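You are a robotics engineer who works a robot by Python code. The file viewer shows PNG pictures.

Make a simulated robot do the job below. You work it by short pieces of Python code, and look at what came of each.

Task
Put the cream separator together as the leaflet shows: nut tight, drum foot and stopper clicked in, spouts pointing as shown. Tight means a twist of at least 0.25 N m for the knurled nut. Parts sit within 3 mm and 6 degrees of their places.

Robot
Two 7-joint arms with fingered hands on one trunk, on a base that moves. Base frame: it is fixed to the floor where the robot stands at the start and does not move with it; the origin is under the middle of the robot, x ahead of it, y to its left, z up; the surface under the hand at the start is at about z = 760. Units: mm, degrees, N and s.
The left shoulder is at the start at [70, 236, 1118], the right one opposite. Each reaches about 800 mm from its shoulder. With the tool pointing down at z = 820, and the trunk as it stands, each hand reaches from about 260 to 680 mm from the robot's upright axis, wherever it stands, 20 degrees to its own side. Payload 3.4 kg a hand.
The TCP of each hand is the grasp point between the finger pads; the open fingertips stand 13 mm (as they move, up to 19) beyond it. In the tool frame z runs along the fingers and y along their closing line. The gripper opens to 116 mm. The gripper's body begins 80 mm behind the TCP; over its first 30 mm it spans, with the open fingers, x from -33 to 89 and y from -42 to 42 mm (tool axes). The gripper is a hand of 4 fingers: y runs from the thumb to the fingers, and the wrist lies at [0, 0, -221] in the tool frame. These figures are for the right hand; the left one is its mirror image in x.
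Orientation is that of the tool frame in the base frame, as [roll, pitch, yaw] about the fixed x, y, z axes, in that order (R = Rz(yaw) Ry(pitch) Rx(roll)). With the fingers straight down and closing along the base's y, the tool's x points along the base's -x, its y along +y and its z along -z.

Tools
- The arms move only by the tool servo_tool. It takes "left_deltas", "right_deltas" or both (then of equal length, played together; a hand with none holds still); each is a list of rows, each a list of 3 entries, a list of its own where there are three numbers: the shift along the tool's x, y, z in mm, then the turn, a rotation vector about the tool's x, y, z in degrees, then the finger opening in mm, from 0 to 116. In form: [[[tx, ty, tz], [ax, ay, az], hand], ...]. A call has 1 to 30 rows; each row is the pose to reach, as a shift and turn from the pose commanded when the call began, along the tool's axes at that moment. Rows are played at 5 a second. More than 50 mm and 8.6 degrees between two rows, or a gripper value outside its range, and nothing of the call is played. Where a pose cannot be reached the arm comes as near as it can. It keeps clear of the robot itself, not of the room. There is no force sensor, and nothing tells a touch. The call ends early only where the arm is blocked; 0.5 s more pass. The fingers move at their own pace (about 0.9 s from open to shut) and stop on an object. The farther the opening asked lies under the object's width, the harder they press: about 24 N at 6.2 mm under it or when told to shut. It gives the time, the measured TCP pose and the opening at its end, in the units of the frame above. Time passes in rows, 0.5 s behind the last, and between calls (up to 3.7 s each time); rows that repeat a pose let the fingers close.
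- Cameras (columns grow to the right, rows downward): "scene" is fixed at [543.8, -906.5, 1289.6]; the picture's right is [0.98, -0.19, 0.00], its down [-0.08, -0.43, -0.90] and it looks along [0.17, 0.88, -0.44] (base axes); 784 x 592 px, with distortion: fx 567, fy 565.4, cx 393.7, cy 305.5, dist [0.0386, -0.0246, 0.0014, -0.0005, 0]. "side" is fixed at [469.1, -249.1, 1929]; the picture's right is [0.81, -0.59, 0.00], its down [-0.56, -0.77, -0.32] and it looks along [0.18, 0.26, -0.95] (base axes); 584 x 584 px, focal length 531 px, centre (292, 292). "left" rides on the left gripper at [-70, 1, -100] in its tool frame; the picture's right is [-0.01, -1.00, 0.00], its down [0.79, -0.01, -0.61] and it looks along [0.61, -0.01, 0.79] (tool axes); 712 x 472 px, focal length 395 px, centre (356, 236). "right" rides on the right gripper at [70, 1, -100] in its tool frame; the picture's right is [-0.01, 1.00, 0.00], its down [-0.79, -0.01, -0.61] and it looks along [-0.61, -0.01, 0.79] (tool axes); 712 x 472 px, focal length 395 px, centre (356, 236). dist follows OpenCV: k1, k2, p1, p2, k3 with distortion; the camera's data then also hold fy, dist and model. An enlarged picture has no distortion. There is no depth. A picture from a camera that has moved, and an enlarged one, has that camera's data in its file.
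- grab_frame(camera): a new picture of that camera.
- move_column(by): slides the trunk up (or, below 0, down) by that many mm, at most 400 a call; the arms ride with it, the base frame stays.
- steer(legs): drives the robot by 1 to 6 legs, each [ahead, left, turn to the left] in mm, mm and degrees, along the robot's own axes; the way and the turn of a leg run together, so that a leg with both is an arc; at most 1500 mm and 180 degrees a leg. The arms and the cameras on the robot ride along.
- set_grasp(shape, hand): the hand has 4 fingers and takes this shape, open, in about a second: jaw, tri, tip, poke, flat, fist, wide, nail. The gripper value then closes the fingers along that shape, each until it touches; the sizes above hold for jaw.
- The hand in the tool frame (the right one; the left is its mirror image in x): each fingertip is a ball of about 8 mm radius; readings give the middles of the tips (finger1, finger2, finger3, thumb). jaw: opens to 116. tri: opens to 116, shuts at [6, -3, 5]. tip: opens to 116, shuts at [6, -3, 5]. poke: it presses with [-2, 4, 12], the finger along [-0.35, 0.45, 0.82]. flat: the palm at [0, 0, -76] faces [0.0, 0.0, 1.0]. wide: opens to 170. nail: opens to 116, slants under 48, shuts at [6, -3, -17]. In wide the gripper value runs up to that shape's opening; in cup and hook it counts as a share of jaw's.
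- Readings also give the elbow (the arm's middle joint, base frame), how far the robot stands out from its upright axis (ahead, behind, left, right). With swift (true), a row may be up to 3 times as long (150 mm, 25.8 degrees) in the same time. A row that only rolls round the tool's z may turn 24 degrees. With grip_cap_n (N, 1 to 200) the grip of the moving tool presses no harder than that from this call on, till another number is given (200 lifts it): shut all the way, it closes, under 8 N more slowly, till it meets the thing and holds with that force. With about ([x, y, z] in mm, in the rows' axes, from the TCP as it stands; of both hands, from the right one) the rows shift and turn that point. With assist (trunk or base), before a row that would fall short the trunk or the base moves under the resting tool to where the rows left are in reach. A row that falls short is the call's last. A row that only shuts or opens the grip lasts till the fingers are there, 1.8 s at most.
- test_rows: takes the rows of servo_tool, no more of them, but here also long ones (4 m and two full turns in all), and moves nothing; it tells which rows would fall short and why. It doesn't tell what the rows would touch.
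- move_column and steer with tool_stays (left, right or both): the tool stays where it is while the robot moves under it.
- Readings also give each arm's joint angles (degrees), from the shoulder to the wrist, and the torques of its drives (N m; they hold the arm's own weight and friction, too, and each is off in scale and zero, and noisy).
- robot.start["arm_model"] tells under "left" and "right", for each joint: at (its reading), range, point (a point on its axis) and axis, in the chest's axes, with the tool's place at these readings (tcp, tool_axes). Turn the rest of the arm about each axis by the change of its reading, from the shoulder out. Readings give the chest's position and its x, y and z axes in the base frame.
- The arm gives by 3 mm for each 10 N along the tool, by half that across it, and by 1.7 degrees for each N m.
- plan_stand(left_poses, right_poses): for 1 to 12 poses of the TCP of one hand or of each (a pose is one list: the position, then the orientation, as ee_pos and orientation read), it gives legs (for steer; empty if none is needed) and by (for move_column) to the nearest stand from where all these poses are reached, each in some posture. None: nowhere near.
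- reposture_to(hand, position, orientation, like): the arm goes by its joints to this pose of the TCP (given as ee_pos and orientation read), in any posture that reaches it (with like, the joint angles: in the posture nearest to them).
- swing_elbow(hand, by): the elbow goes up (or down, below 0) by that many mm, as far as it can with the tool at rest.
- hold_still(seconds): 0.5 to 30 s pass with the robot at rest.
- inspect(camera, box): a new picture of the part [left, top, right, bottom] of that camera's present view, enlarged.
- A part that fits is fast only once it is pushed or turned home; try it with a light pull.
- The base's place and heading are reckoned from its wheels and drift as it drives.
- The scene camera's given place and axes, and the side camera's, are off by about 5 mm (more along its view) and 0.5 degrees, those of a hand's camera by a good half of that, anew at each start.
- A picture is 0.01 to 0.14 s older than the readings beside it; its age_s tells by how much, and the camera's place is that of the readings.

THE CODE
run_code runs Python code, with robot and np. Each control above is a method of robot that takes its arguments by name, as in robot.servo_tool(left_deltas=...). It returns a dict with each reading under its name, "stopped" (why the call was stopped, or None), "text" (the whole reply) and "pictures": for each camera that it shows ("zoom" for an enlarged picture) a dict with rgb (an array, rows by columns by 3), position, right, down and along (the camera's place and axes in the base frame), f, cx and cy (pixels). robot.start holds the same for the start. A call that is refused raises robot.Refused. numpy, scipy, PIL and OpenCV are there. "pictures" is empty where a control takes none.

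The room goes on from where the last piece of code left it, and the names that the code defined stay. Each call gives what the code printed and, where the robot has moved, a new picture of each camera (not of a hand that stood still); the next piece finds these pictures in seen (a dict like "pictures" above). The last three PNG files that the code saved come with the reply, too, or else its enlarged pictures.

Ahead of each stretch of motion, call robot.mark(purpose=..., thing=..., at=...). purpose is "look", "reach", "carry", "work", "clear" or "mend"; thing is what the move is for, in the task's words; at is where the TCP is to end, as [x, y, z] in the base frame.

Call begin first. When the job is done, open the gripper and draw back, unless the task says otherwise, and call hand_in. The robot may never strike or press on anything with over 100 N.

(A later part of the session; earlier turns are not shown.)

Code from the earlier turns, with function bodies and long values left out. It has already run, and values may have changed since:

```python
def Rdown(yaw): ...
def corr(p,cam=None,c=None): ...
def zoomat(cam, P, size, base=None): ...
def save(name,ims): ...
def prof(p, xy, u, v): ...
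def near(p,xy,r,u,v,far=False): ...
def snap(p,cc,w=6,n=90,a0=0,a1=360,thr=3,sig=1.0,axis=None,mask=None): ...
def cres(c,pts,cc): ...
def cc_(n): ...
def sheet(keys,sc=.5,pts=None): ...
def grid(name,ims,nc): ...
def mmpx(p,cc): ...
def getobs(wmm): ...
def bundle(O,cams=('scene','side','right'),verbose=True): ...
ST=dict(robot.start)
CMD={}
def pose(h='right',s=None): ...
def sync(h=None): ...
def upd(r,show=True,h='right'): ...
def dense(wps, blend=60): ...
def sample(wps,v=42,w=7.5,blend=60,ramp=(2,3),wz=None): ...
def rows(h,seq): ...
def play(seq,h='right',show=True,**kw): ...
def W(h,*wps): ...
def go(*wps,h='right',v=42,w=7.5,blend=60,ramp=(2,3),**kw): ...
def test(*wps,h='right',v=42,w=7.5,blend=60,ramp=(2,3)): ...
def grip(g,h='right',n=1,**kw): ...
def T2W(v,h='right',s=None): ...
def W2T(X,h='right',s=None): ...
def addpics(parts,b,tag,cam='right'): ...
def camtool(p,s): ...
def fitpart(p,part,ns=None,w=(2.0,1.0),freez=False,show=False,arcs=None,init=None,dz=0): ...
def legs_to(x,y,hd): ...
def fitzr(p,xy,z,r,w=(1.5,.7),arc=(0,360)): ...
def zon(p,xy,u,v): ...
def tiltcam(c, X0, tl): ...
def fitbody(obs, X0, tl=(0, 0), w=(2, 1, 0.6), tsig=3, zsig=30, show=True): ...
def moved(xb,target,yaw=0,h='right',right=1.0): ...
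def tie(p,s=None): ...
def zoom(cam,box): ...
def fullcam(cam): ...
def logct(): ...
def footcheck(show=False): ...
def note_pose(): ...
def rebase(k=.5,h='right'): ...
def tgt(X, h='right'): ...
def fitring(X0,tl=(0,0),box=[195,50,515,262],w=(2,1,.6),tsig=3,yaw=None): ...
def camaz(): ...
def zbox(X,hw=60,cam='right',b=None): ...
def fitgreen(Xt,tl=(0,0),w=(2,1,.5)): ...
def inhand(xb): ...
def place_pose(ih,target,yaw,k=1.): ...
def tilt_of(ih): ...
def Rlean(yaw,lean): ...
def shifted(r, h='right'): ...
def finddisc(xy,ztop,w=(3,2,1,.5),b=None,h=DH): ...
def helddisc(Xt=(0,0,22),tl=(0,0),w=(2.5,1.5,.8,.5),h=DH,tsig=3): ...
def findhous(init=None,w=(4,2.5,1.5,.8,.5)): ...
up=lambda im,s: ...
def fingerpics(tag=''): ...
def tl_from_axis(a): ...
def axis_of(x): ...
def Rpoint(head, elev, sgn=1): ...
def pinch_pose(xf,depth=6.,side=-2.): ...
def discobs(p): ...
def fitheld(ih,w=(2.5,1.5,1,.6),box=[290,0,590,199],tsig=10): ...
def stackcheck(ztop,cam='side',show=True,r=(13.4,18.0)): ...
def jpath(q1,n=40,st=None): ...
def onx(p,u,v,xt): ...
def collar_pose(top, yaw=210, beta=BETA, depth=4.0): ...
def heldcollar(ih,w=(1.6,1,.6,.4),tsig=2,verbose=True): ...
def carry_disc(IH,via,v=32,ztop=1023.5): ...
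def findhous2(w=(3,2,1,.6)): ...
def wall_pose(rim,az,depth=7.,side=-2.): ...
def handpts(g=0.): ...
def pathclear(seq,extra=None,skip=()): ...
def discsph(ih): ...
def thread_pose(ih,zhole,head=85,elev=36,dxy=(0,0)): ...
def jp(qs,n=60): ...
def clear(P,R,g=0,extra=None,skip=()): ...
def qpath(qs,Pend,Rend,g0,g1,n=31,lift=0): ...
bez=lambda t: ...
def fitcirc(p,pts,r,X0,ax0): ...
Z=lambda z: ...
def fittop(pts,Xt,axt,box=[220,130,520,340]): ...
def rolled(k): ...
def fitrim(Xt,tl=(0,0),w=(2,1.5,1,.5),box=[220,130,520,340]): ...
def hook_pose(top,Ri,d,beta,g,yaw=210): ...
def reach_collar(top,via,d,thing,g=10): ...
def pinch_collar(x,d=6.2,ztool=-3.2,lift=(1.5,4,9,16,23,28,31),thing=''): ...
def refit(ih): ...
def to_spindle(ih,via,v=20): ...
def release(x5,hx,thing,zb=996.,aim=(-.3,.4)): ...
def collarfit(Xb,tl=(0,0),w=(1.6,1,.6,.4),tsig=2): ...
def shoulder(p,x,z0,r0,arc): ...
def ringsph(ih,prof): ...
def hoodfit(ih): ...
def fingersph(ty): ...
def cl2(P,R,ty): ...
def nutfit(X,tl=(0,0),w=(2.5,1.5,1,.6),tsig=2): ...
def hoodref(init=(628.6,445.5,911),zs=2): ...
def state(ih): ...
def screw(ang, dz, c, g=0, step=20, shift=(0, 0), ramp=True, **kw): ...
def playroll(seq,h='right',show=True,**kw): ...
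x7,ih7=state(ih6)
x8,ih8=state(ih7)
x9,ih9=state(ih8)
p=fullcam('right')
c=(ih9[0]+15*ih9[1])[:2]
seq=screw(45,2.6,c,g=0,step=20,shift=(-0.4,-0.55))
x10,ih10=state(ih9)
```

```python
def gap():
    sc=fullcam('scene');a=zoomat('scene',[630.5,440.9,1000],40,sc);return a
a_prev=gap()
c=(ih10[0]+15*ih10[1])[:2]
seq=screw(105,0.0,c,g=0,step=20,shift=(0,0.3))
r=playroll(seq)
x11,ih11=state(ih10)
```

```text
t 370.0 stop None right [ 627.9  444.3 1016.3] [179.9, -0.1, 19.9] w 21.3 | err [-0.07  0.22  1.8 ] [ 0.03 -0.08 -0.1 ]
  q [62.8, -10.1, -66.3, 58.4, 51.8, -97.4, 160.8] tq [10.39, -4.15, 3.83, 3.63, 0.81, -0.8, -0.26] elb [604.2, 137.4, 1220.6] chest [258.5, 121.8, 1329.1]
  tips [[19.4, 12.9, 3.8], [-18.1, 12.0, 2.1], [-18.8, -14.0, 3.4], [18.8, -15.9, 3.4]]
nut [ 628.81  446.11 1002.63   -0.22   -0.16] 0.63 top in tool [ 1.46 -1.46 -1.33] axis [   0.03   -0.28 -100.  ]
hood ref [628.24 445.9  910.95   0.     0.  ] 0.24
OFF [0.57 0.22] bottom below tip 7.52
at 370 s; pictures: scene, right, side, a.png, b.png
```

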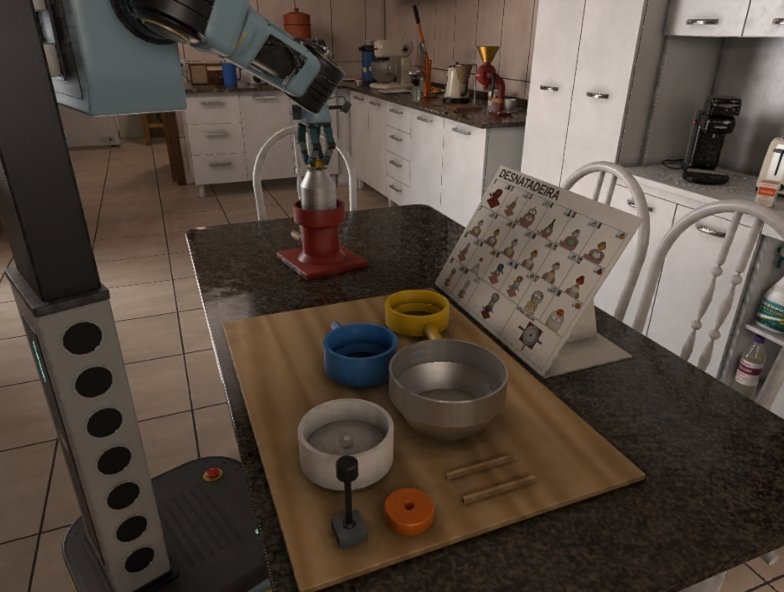

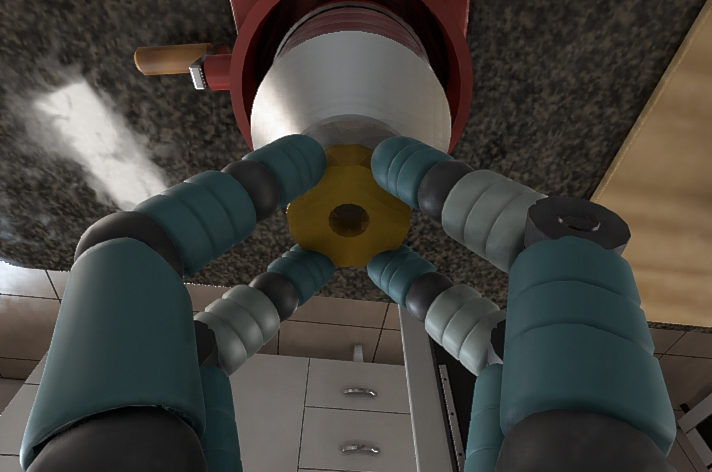

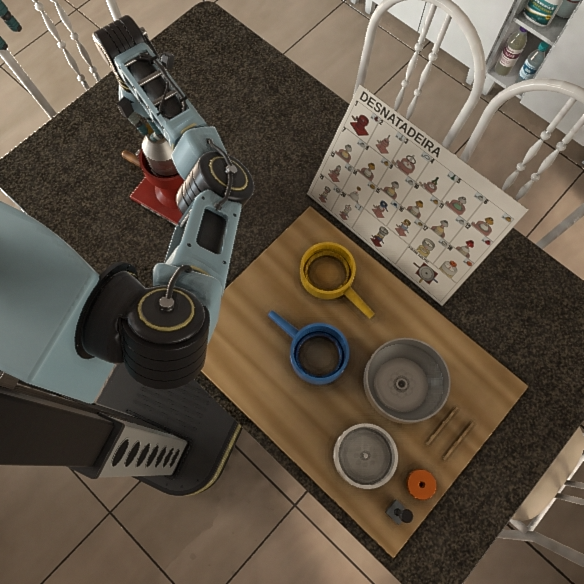

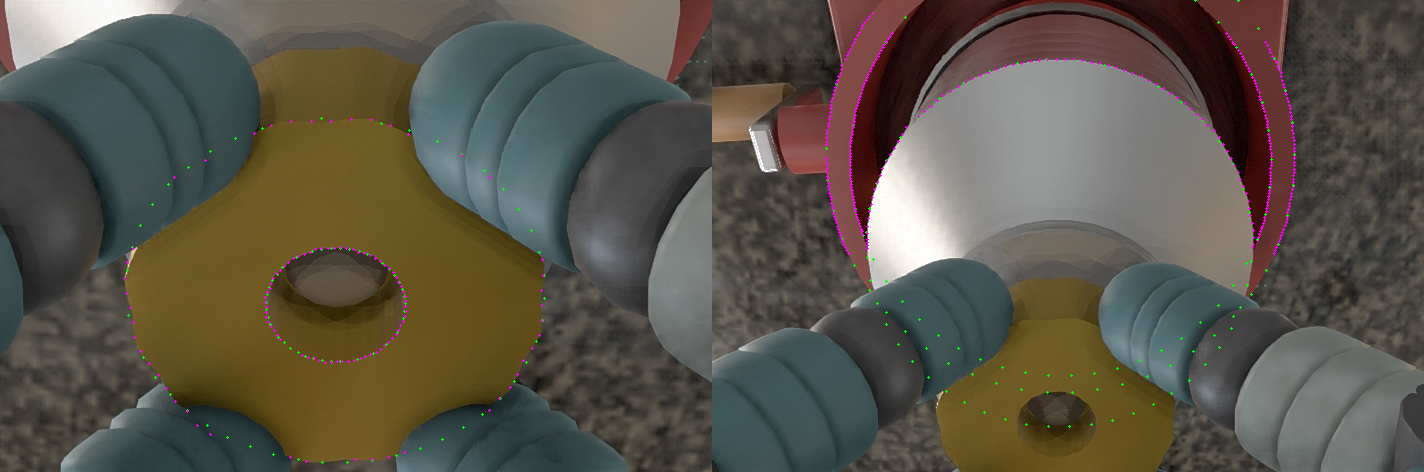

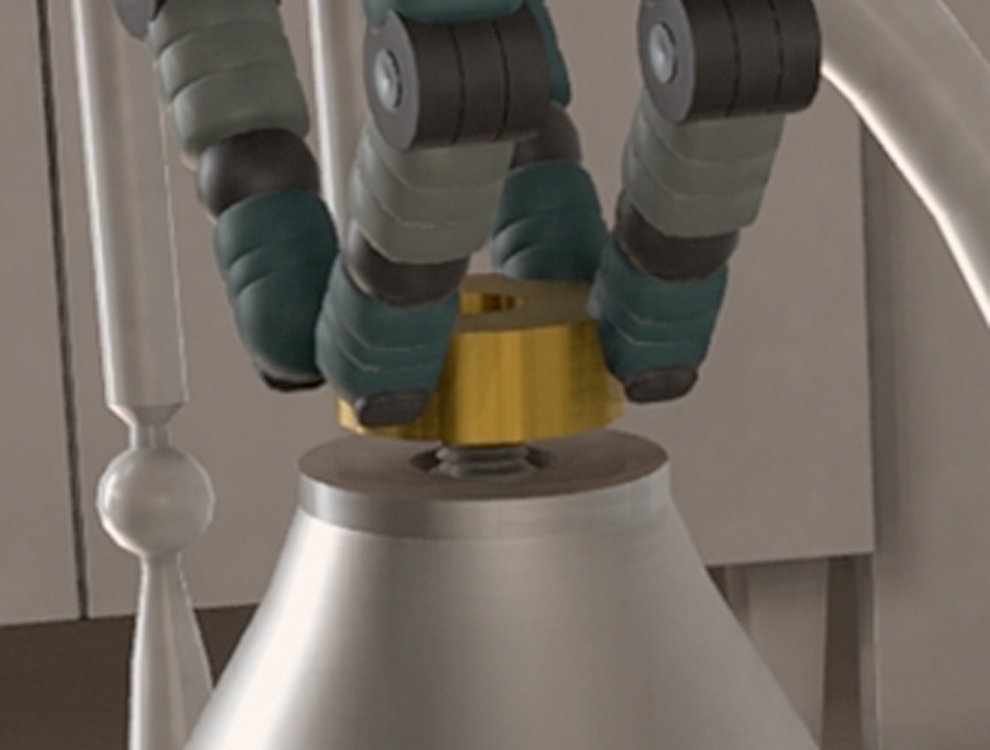

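```python
AX=np.array([628.9,445.5]);CN=np.array([0.5,-0.8,0])
def spose(yaw,z,ax=None):
    R=Rdown(yaw);ax=AX if ax is None else ax;return np.r_[ax,z]-R@CN,R
def yawcmd():
    R=CMD['right'][1];return np.degrees(np.arctan2(R[1,0],R[0,0]))
def sweep(y0,y1,z0,z1,g,step=23,ax=None,zlead=1):
    n=int(np.ceil(abs(y1-y0)/step))+1;sp=np.ones(n);sp[0]=sp[-1]=.5;ks=np.cumsum(sp)/sp.sum()
    return [(*spose(y0+(y1-y0)*k,z0+(z1-z0)*min(1,k*zlead),ax),g) for k in ks]
print(yawcmd(),CMD['right'][0],spose(20,1016))
y0=yawcmd()
robot.mark(purpose='work',thing='knurled nut',at=[628.3,444.9,1016.6])
P0,R0=CMD['right']
seq=[(P0+[0,0,1.0],R0,36),(*spose(y0,1016.2),36)]+sweep(y0,342,1016.2,1016.6,36)
print(len(seq))
r=playroll(seq)
x12,ih12=state((W2T(np.r_[AX,1002.6]),ih11[1]))
```

```text
19.999865185410297 [ 627.97  444.08 1014.5 ] (array([ 628.7 ,  444.58, 1016.  ]), array([[ 0.94,  0.34,  0.  ],
       [ 0.34, -0.94, -0.  ],
       [ 0.  ,  0.  , -1.  ]]))
18
t 374.3 stop None right [ 626.6  444.7 1016.8] [179.8, -0.1, -18.1] w 36.3 | err [-1.58 -0.19  0.2 ] [-0.22 -0.03 -0.1 ]
  q [77.0, -7.5, -88.9, 57.4, 77.5, -85.5, -156.0] tq [13.38, -1.67, 5.82, 1.01, 0.01, -0.24, -0.36] elb [629.7, 136.9, 1270.8] chest [258.8, 122.0, 1329.8]
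  tips [[19.4, 25.5, 4.1], [-19.2, 26.8, 5.3], [-19.1, -26.6, 5.5], [18.7, -25.0, 4.4]]
nut [ 628.39  445.13 1002.56   -0.22   -0.14] 0.67 top in tool [ 1.52 -1.   -0.76] axis [  -0.18    0.07 -100.  ]
hood ref [627.78 445.19 911.07   0.22   0.2 ] 0.2
OFF [0.27 0.33] bottom below tip 7.71
at 374 s; pictures: scene, right, side, a.png, b.png
```

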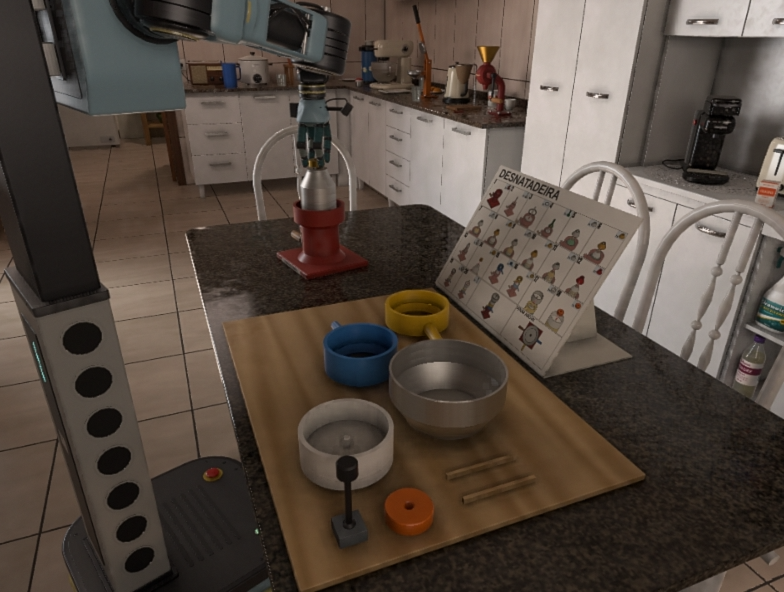

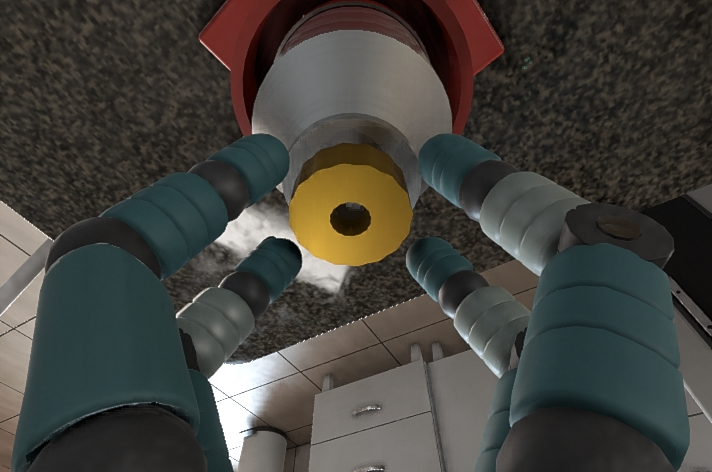

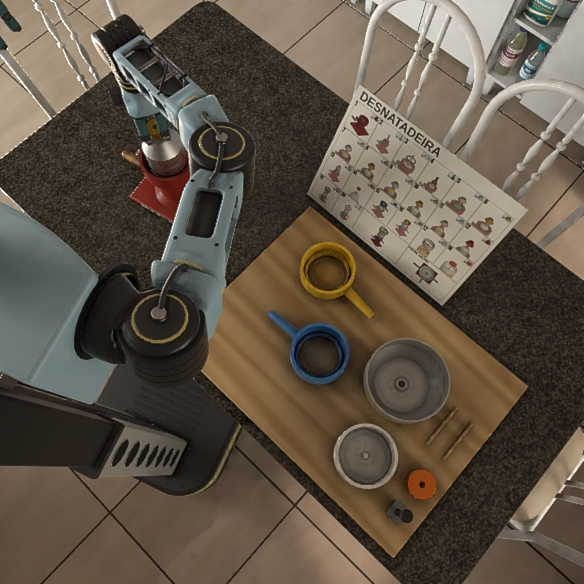

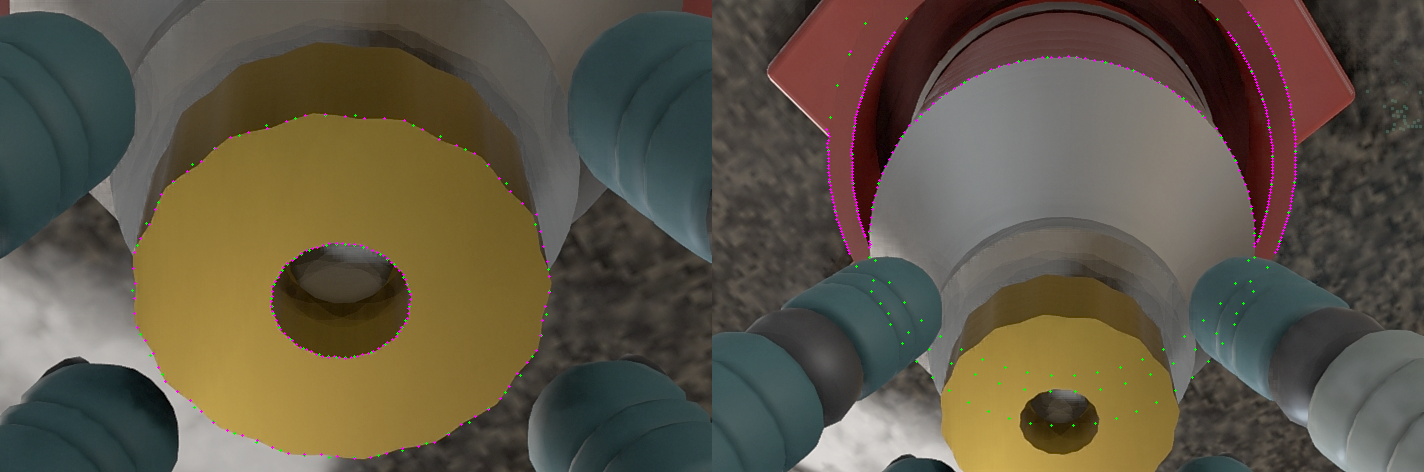

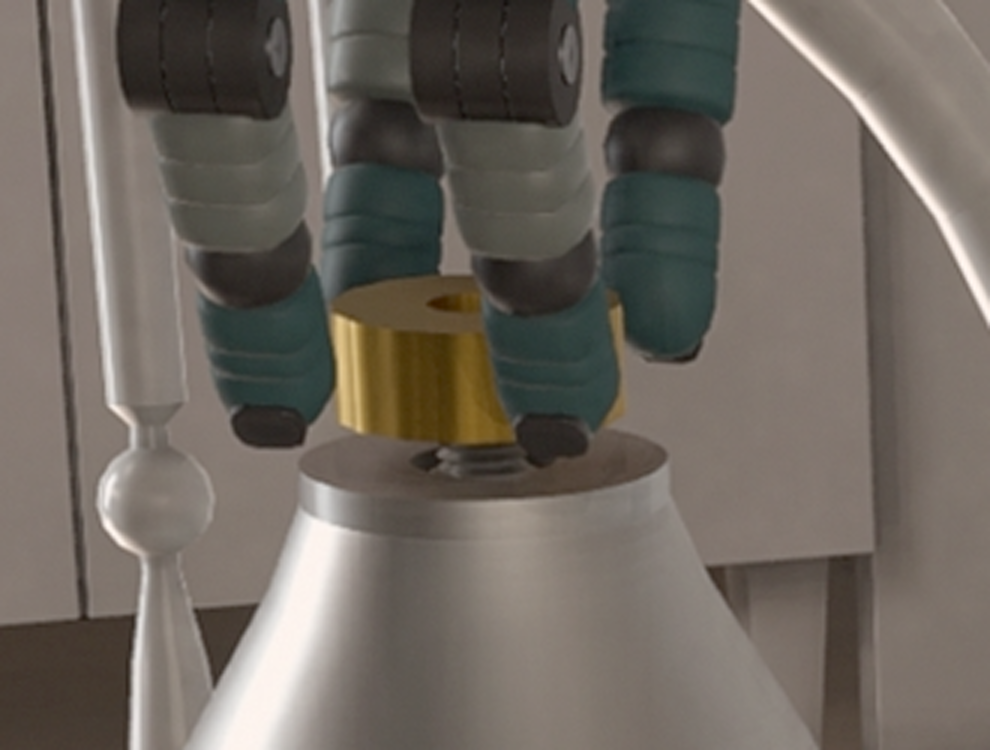

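```python
AX=np.array([629.15,445.5])
P,R=spose(342,1016.5)
seq=[(P,R,0)]*3+sweep(342,22,1016.5,1014.0,0,step=20)
print(len(seq))
r=playroll(seq)
x13,ih13=state(ih12)
```

```text
20
t 379.6 stop None right [ 627.8  444.6 1014.5] [179.8, -0.2, 21.9] w 15.3 | err [-1.19  0.03  0.5 ] [-0.11 -0.26 -0.1 ]
  q [62.2, -10.5, -65.8, 57.5, 50.7, -97.2, 158.3] tq [10.79, -2.16, 3.98, 2.02, -0.15, -1.1, -0.22] elb [605.9, 136.6, 1217.9] chest [257.5, 122.7, 1329.9]
  tips [[17.8, 13.7, 2.7], [-19.3, 13.1, 4.2], [-18.9, -14.5, 4.2], [19.5, -13.4, 3.7]]
nut [ 628.63  445.69 1000.77   -0.08    0.2 ] 0.67 top in tool [ 1.24 -0.7  -1.27] axis [   0.73    0.36 -100.  ]
hood ref [628.32 445.69 910.8    0.27   0.  ] 0.24
OFF [0.31 0.47] bottom below tip 9.23
at 380 s; pictures: scene, right, side, a.png, b.png
```

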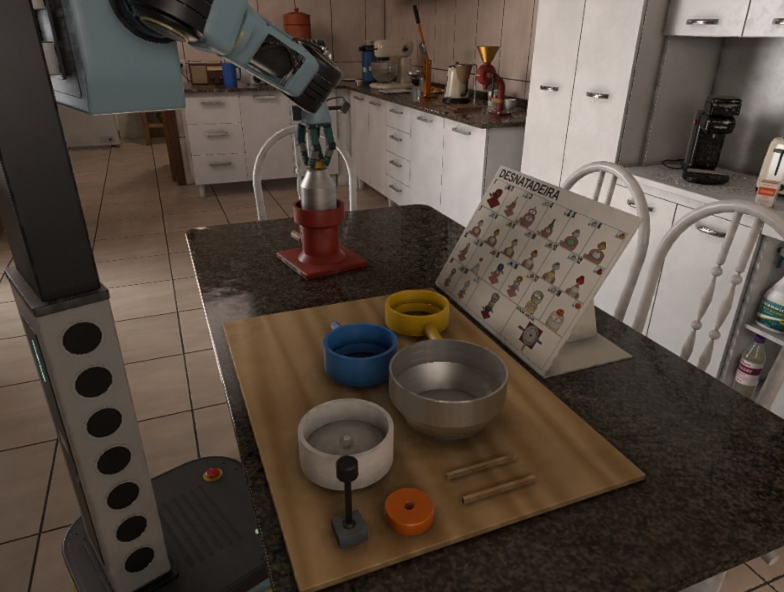

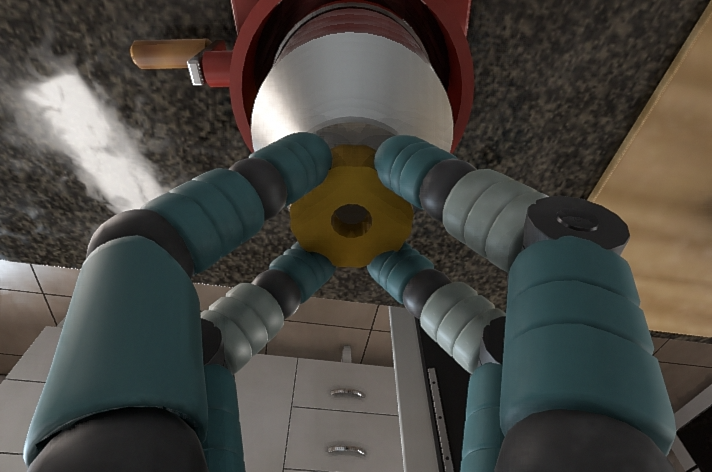

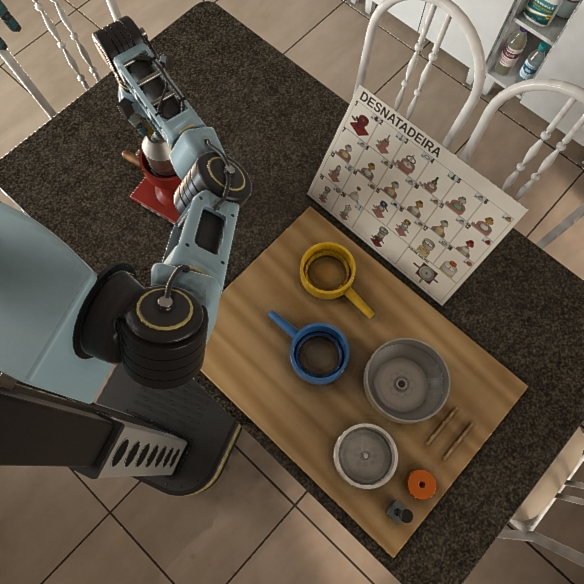

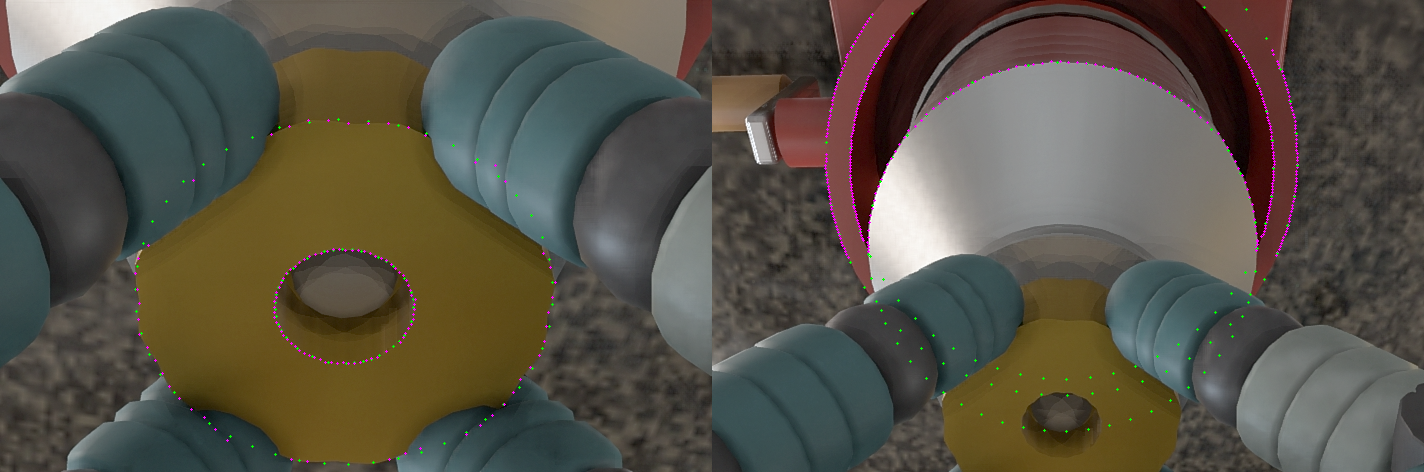

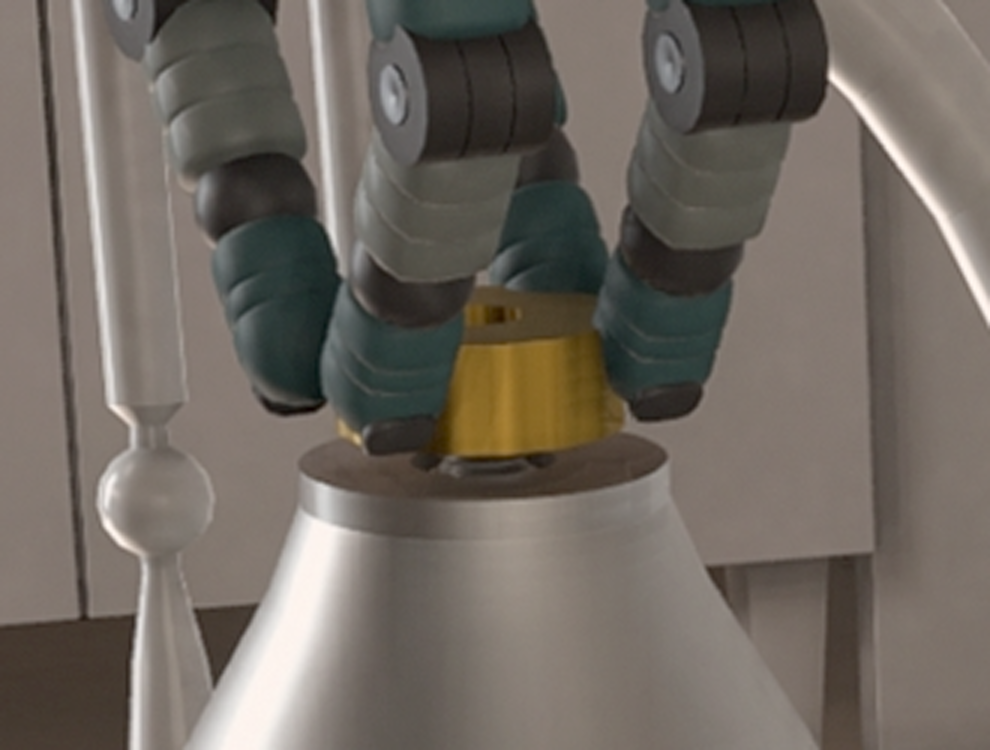

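```python
def stroke(z0,feed,yend=22,cap=None,ystart=342):
    y0=yawcmd()%360;P0,R0=CMD['right']
    seq=[(P0,R0,36),(*spose(y0,z0),36)]+sweep(y0,ystart,z0,z0,36)
    playroll(seq,show=False)
    P,R=spose(ystart,z0)
    seq=[(P,R,0)]*3+sweep(ystart,yend,z0,z0-feed,0,step=20)
    return playroll(seq,**({'grip_cap_n':cap} if cap else {}))
r=stroke(1014.9,2.1)
x14,ih14=state(ih13)
```

```text
t 389.8 stop None right [ 629.   445.1 1013. ] [179.6, -0.1, 22.1] w 15.6 | err [0.01 0.53 0.2 ] [-0.33 -0.24  0.1 ]
  q [62.7, -10.6, -66.6, 57.1, 51.6, -96.8, 158.2] tq [11.82, -3.79, 5.11, 3.32, 0.2, -0.38, -0.26] elb [604.8, 139.0, 1219.0] chest [258.6, 121.0, 1329.4]
  tips [[18.8, 12.9, 4.1], [-18.7, 11.9, 3.9], [-19.0, -15.0, 3.5], [19.3, -14.0, 3.4]]
nut [629.43 446.43 998.89   0.19   0.29] 0.67 top in tool [ 0.95 -0.99 -0.9 ] axis [  0.51   1.2  -99.99]
hood ref [629.15 446.1  910.61   0.     0.  ] 0.25
OFF [0.27 0.33] bottom below tip 10.91
at 390 s; pictures: scene, side, a.png, b.png
```

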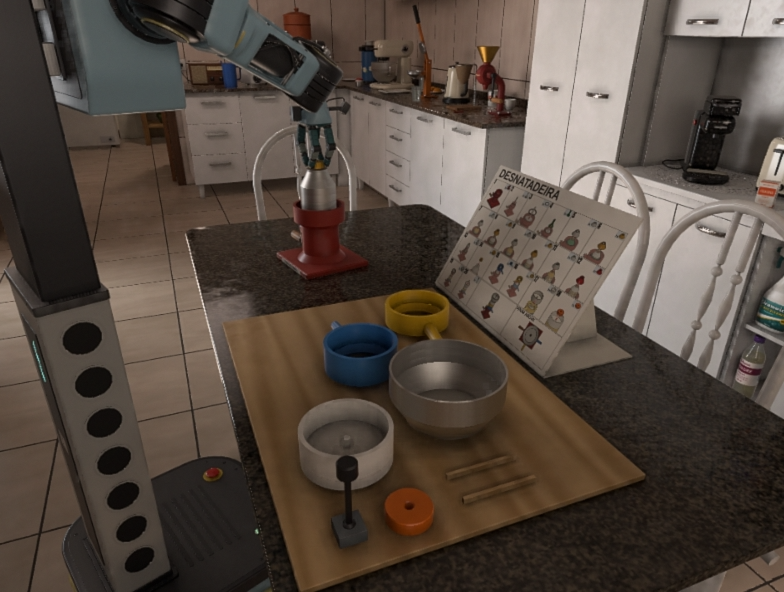

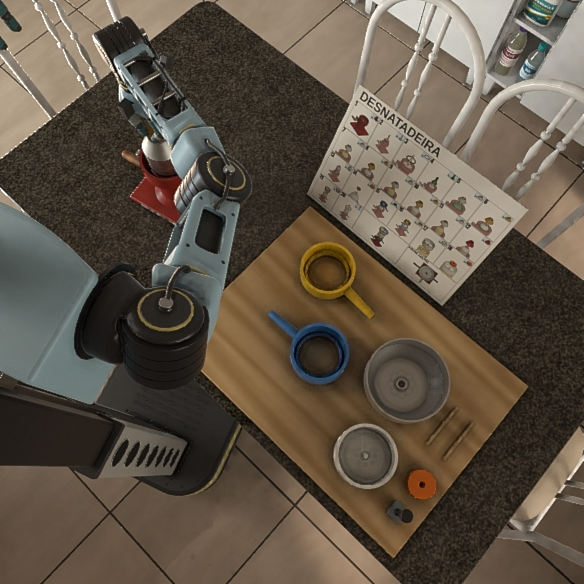

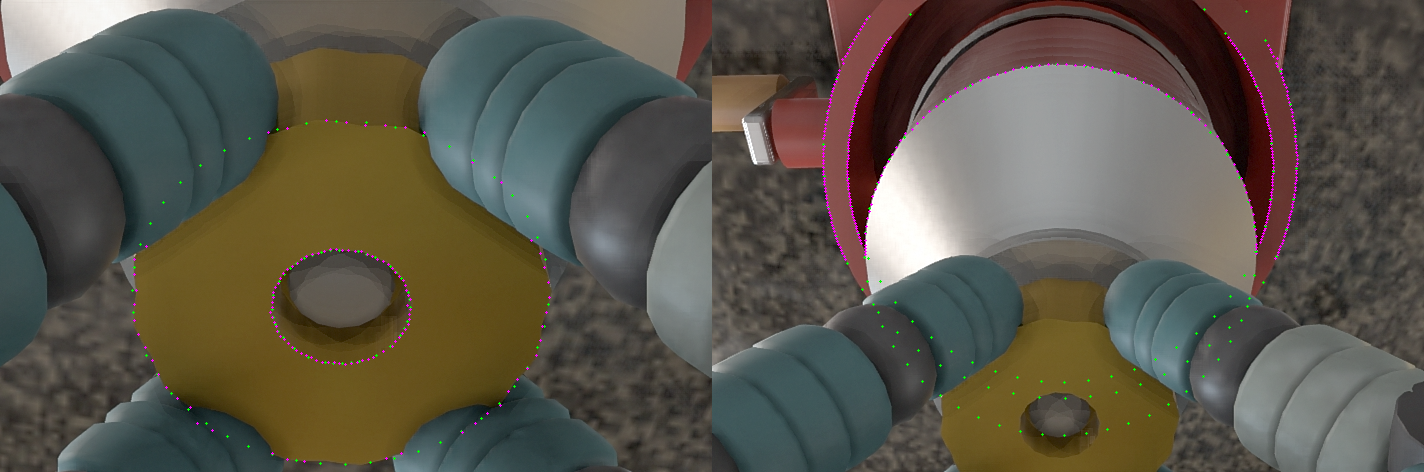

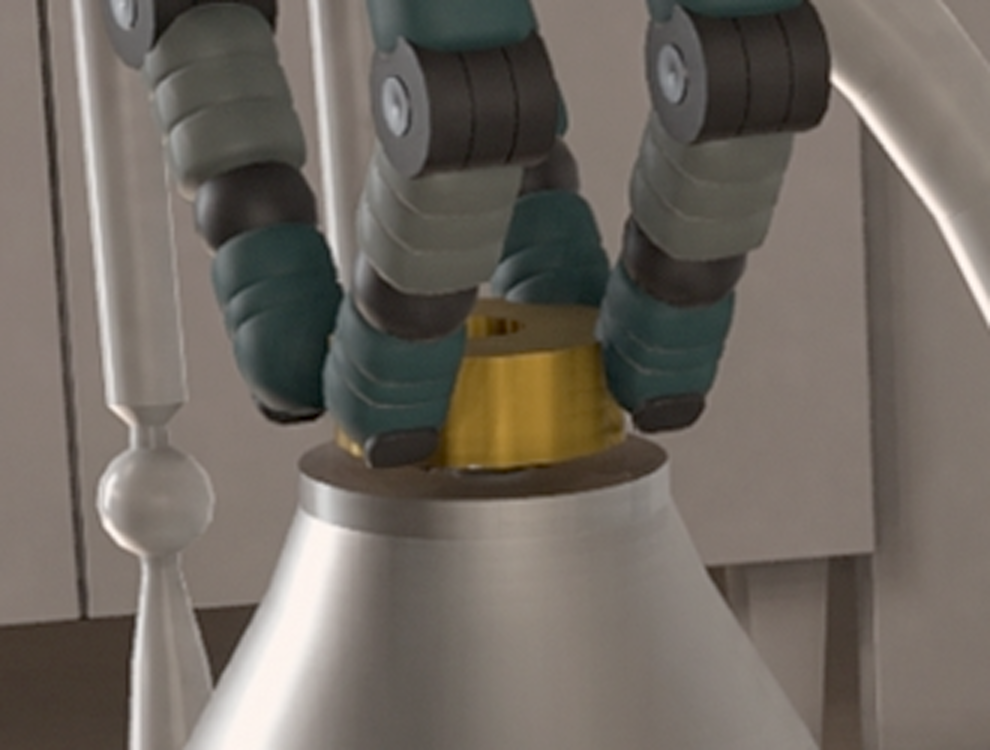

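```python
r=stroke(1013.3,1.8)
x15,ih15=state(ih14)
```

```text
t 399.9 stop None right [ 630.4  445.4 1011.1] [180.0, -0.1, 21.9] w 13.8 | err [ 1.41  0.83 -0.4 ] [ 0.04 -0.09 -0.1 ]
  q [63.0, -9.9, -67.5, 57.6, 52.8, -96.1, 158.8] tq [11.6, -4.63, 4.97, 3.04, 0.42, -0.89, -0.25] elb [608.3, 139.2, 1219.4] chest [259.5, 121.9, 1329.2]
  tips [[19.1, 13.1, 4.3], [-19.4, 12.1, 3.9], [-19.2, -15.4, 4.8], [19.6, -14.6, 3.4]]
nut [630.43 446.87 996.98   0.47   0.25] 0.76 top in tool [ 0.6  -1.21 -0.88] axis [   0.28    0.92 -100.  ]
hood ref [630.24 446.65 910.26   0.22   0.  ] 0.2
OFF [0.19 0.59] bottom below tip 12.47
at 400 s; pictures: scene, side, a.png, b.png
```

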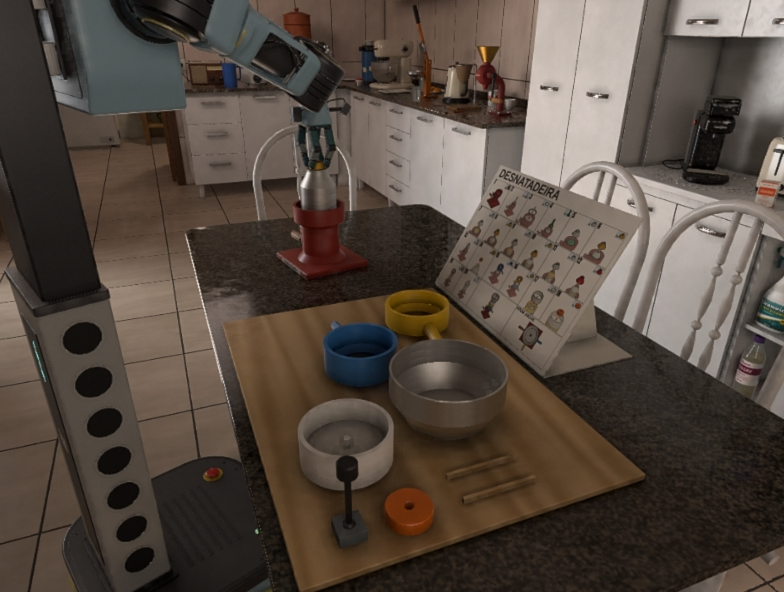

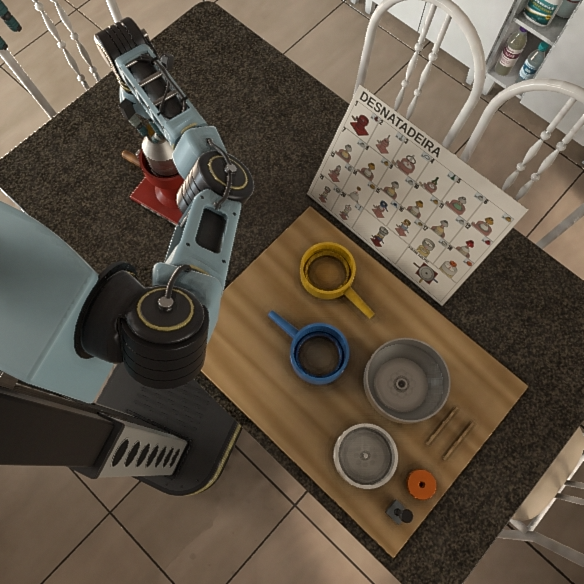

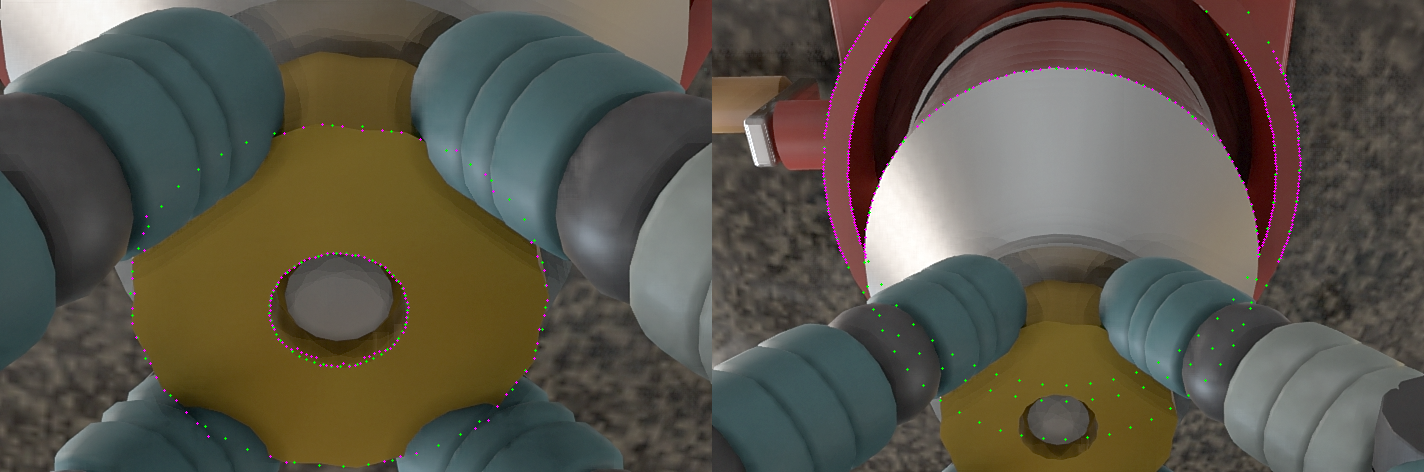

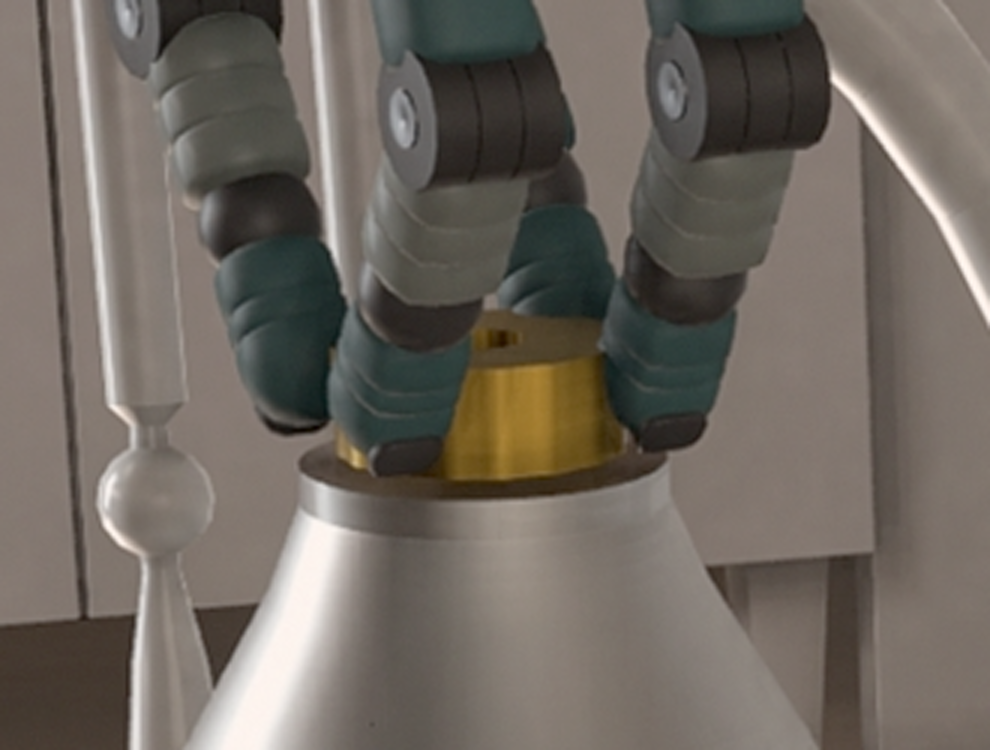

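```python
hs0=zoomat('scene',[630.5,440.9,830],130,fullcam('scene'))
r=stroke(1011.9,1.0,yend=342-170,cap=22)
x16,ih16=state(ih15)
```

```text
t 408.5 stop None right [ 629.3  447.9 1010.4] [180.0, 0.1, 171.7] w 18.2 | err [-0.46  1.68 -0.5 ] [-0.01 -0.1  -0.3 ]
  q [71.2, -8.5, -80.4, 56.2, 67.5, -89.4, 12.1] tq [12.18, -1.76, 5.48, 1.97, 0.14, -0.84, -0.22] elb [622.7, 140.7, 1247.6] chest [258.8, 122.3, 1329.2]
  tips [[18.5, 12.5, 2.6], [-19.8, 11.2, 4.3], [-19.0, -14.2, 3.1], [19.2, -15.2, 3.1]]
nut [628.32 446.15 996.4   -0.49  -0.1 ] 0.71 top in tool [ 0.76 -1.75 -1.  ] axis [   0.11    0.82 -100.  ]
hood ref [628.59 446.25 910.44   0.    -0.  ] 0.26
OFF [-0.26 -0.09] bottom below tip 13.24
at 408 s; pictures: scene, right, side, a.png, b.png
```

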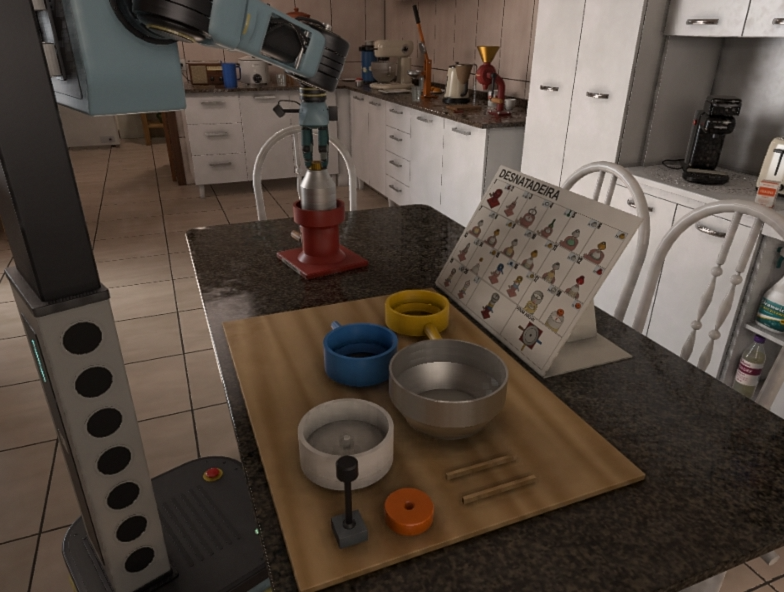

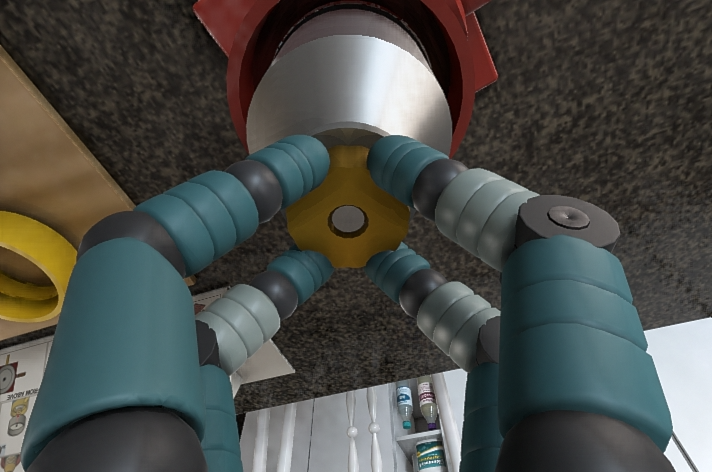

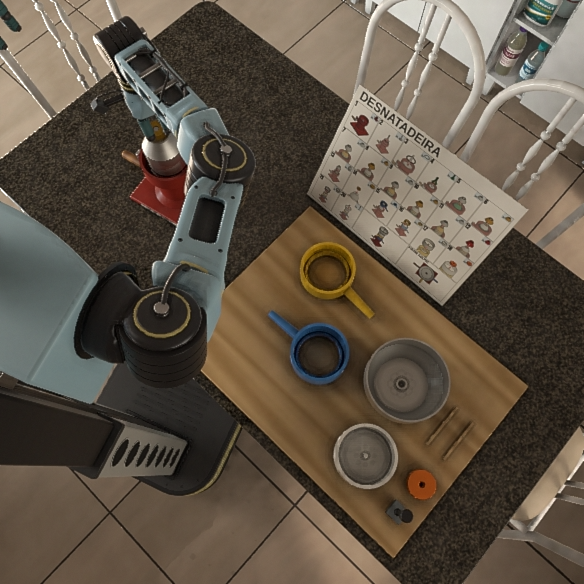

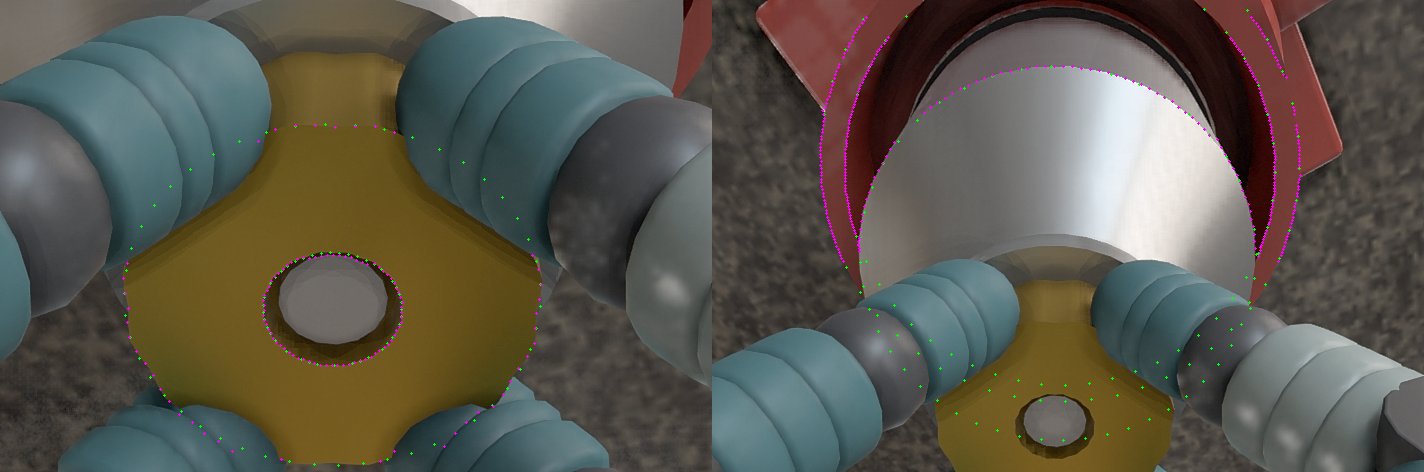

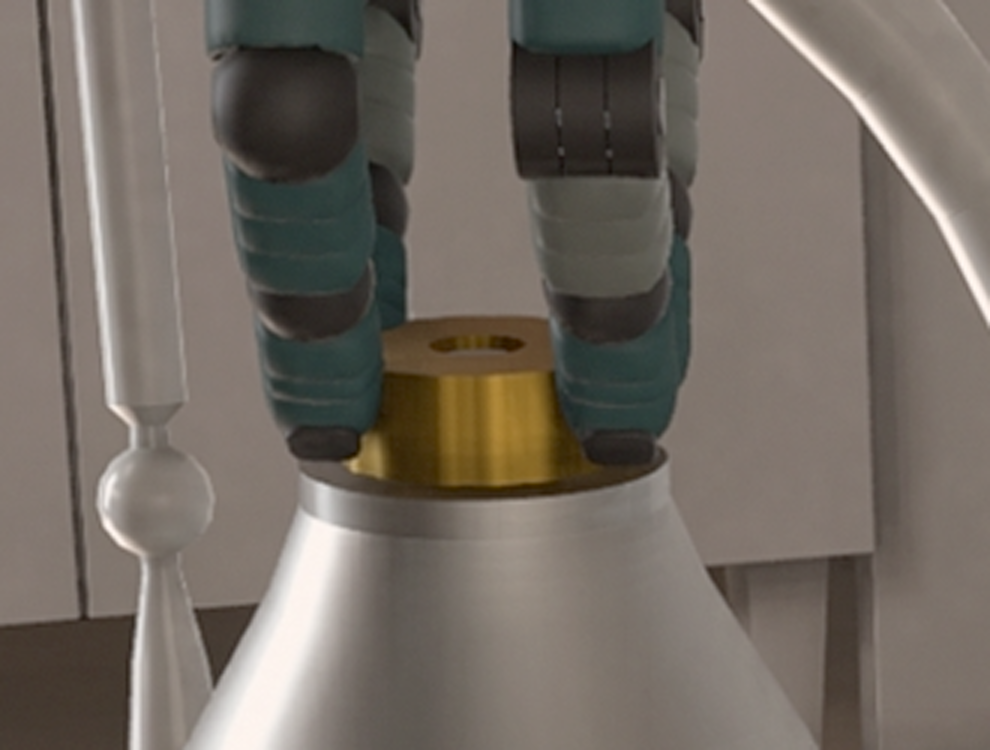

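```python
CN=np.array([0.3,-1.2,0])
z=1010.9;y=172
for i in range(4):
    r=playroll([(*spose(y-15,z-.07),0),(*spose(y-30,z-.14),0)],show=False);y-=30;z-=.14
    tq=ST['right_joint torques'];print(y,tq,ST['right_orientation'],ST['right_grip_width'],ST['right_fingertips'])
    if abs(tq[6]+.24)>.13: break
x17,ih17=state(ih16)
```

```text
142 [12.54, -2.23, 5.79, 1.97, 0.2, -0.73, -0.2] [-180.0, 0.2, 141.8] 17.5 [[19.1, 10.8, 2.5], [-19.8, 11.2, 4.3], [-19.0, -14.2, 3.1], [19.2, -15.2, 3.1]]
112 [11.71, -3.17, 5.54, 2.88, 0.38, -0.71, -0.23] [-180.0, 0.3, 111.8] 17.4 [[19.1, 10.8, 2.5], [-19.8, 11.2, 4.3], [-19.0, -14.2, 3.1], [19.2, -15.2, 3.1]]
82 [12.27, -3.53, 5.15, 2.94, 0.44, -0.49, -0.19] [179.9, 0.1, 82.0] 17.4 [[19.1, 10.8, 2.5], [-19.2, 11.5, 4.1], [-19.0, -14.2, 3.1], [19.2, -15.2, 3.1]]
52 [11.88, -4.56, 5.46, 2.93, 0.34, -0.56, -0.21] [179.9, 0.2, 52.0] 17.4 [[19.1, 10.8, 2.5], [-19.2, 11.5, 4.1], [-19.0, -14.2, 3.1], [19.2, -15.2, 3.1]]
nut [628.75 446.52 996.55  -0.27   0.4 ] 0.66 top in tool [ 0.84 -1.98 -0.85] axis [   0.45    0.44 -100.  ]
hood ref [628.63 446.23 911.37   0.     0.12] 0.2
OFF [-0.08  0.3 ] bottom below tip 14.03
at 412 s; pictures: scene, right, side, a.png, b.png
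```

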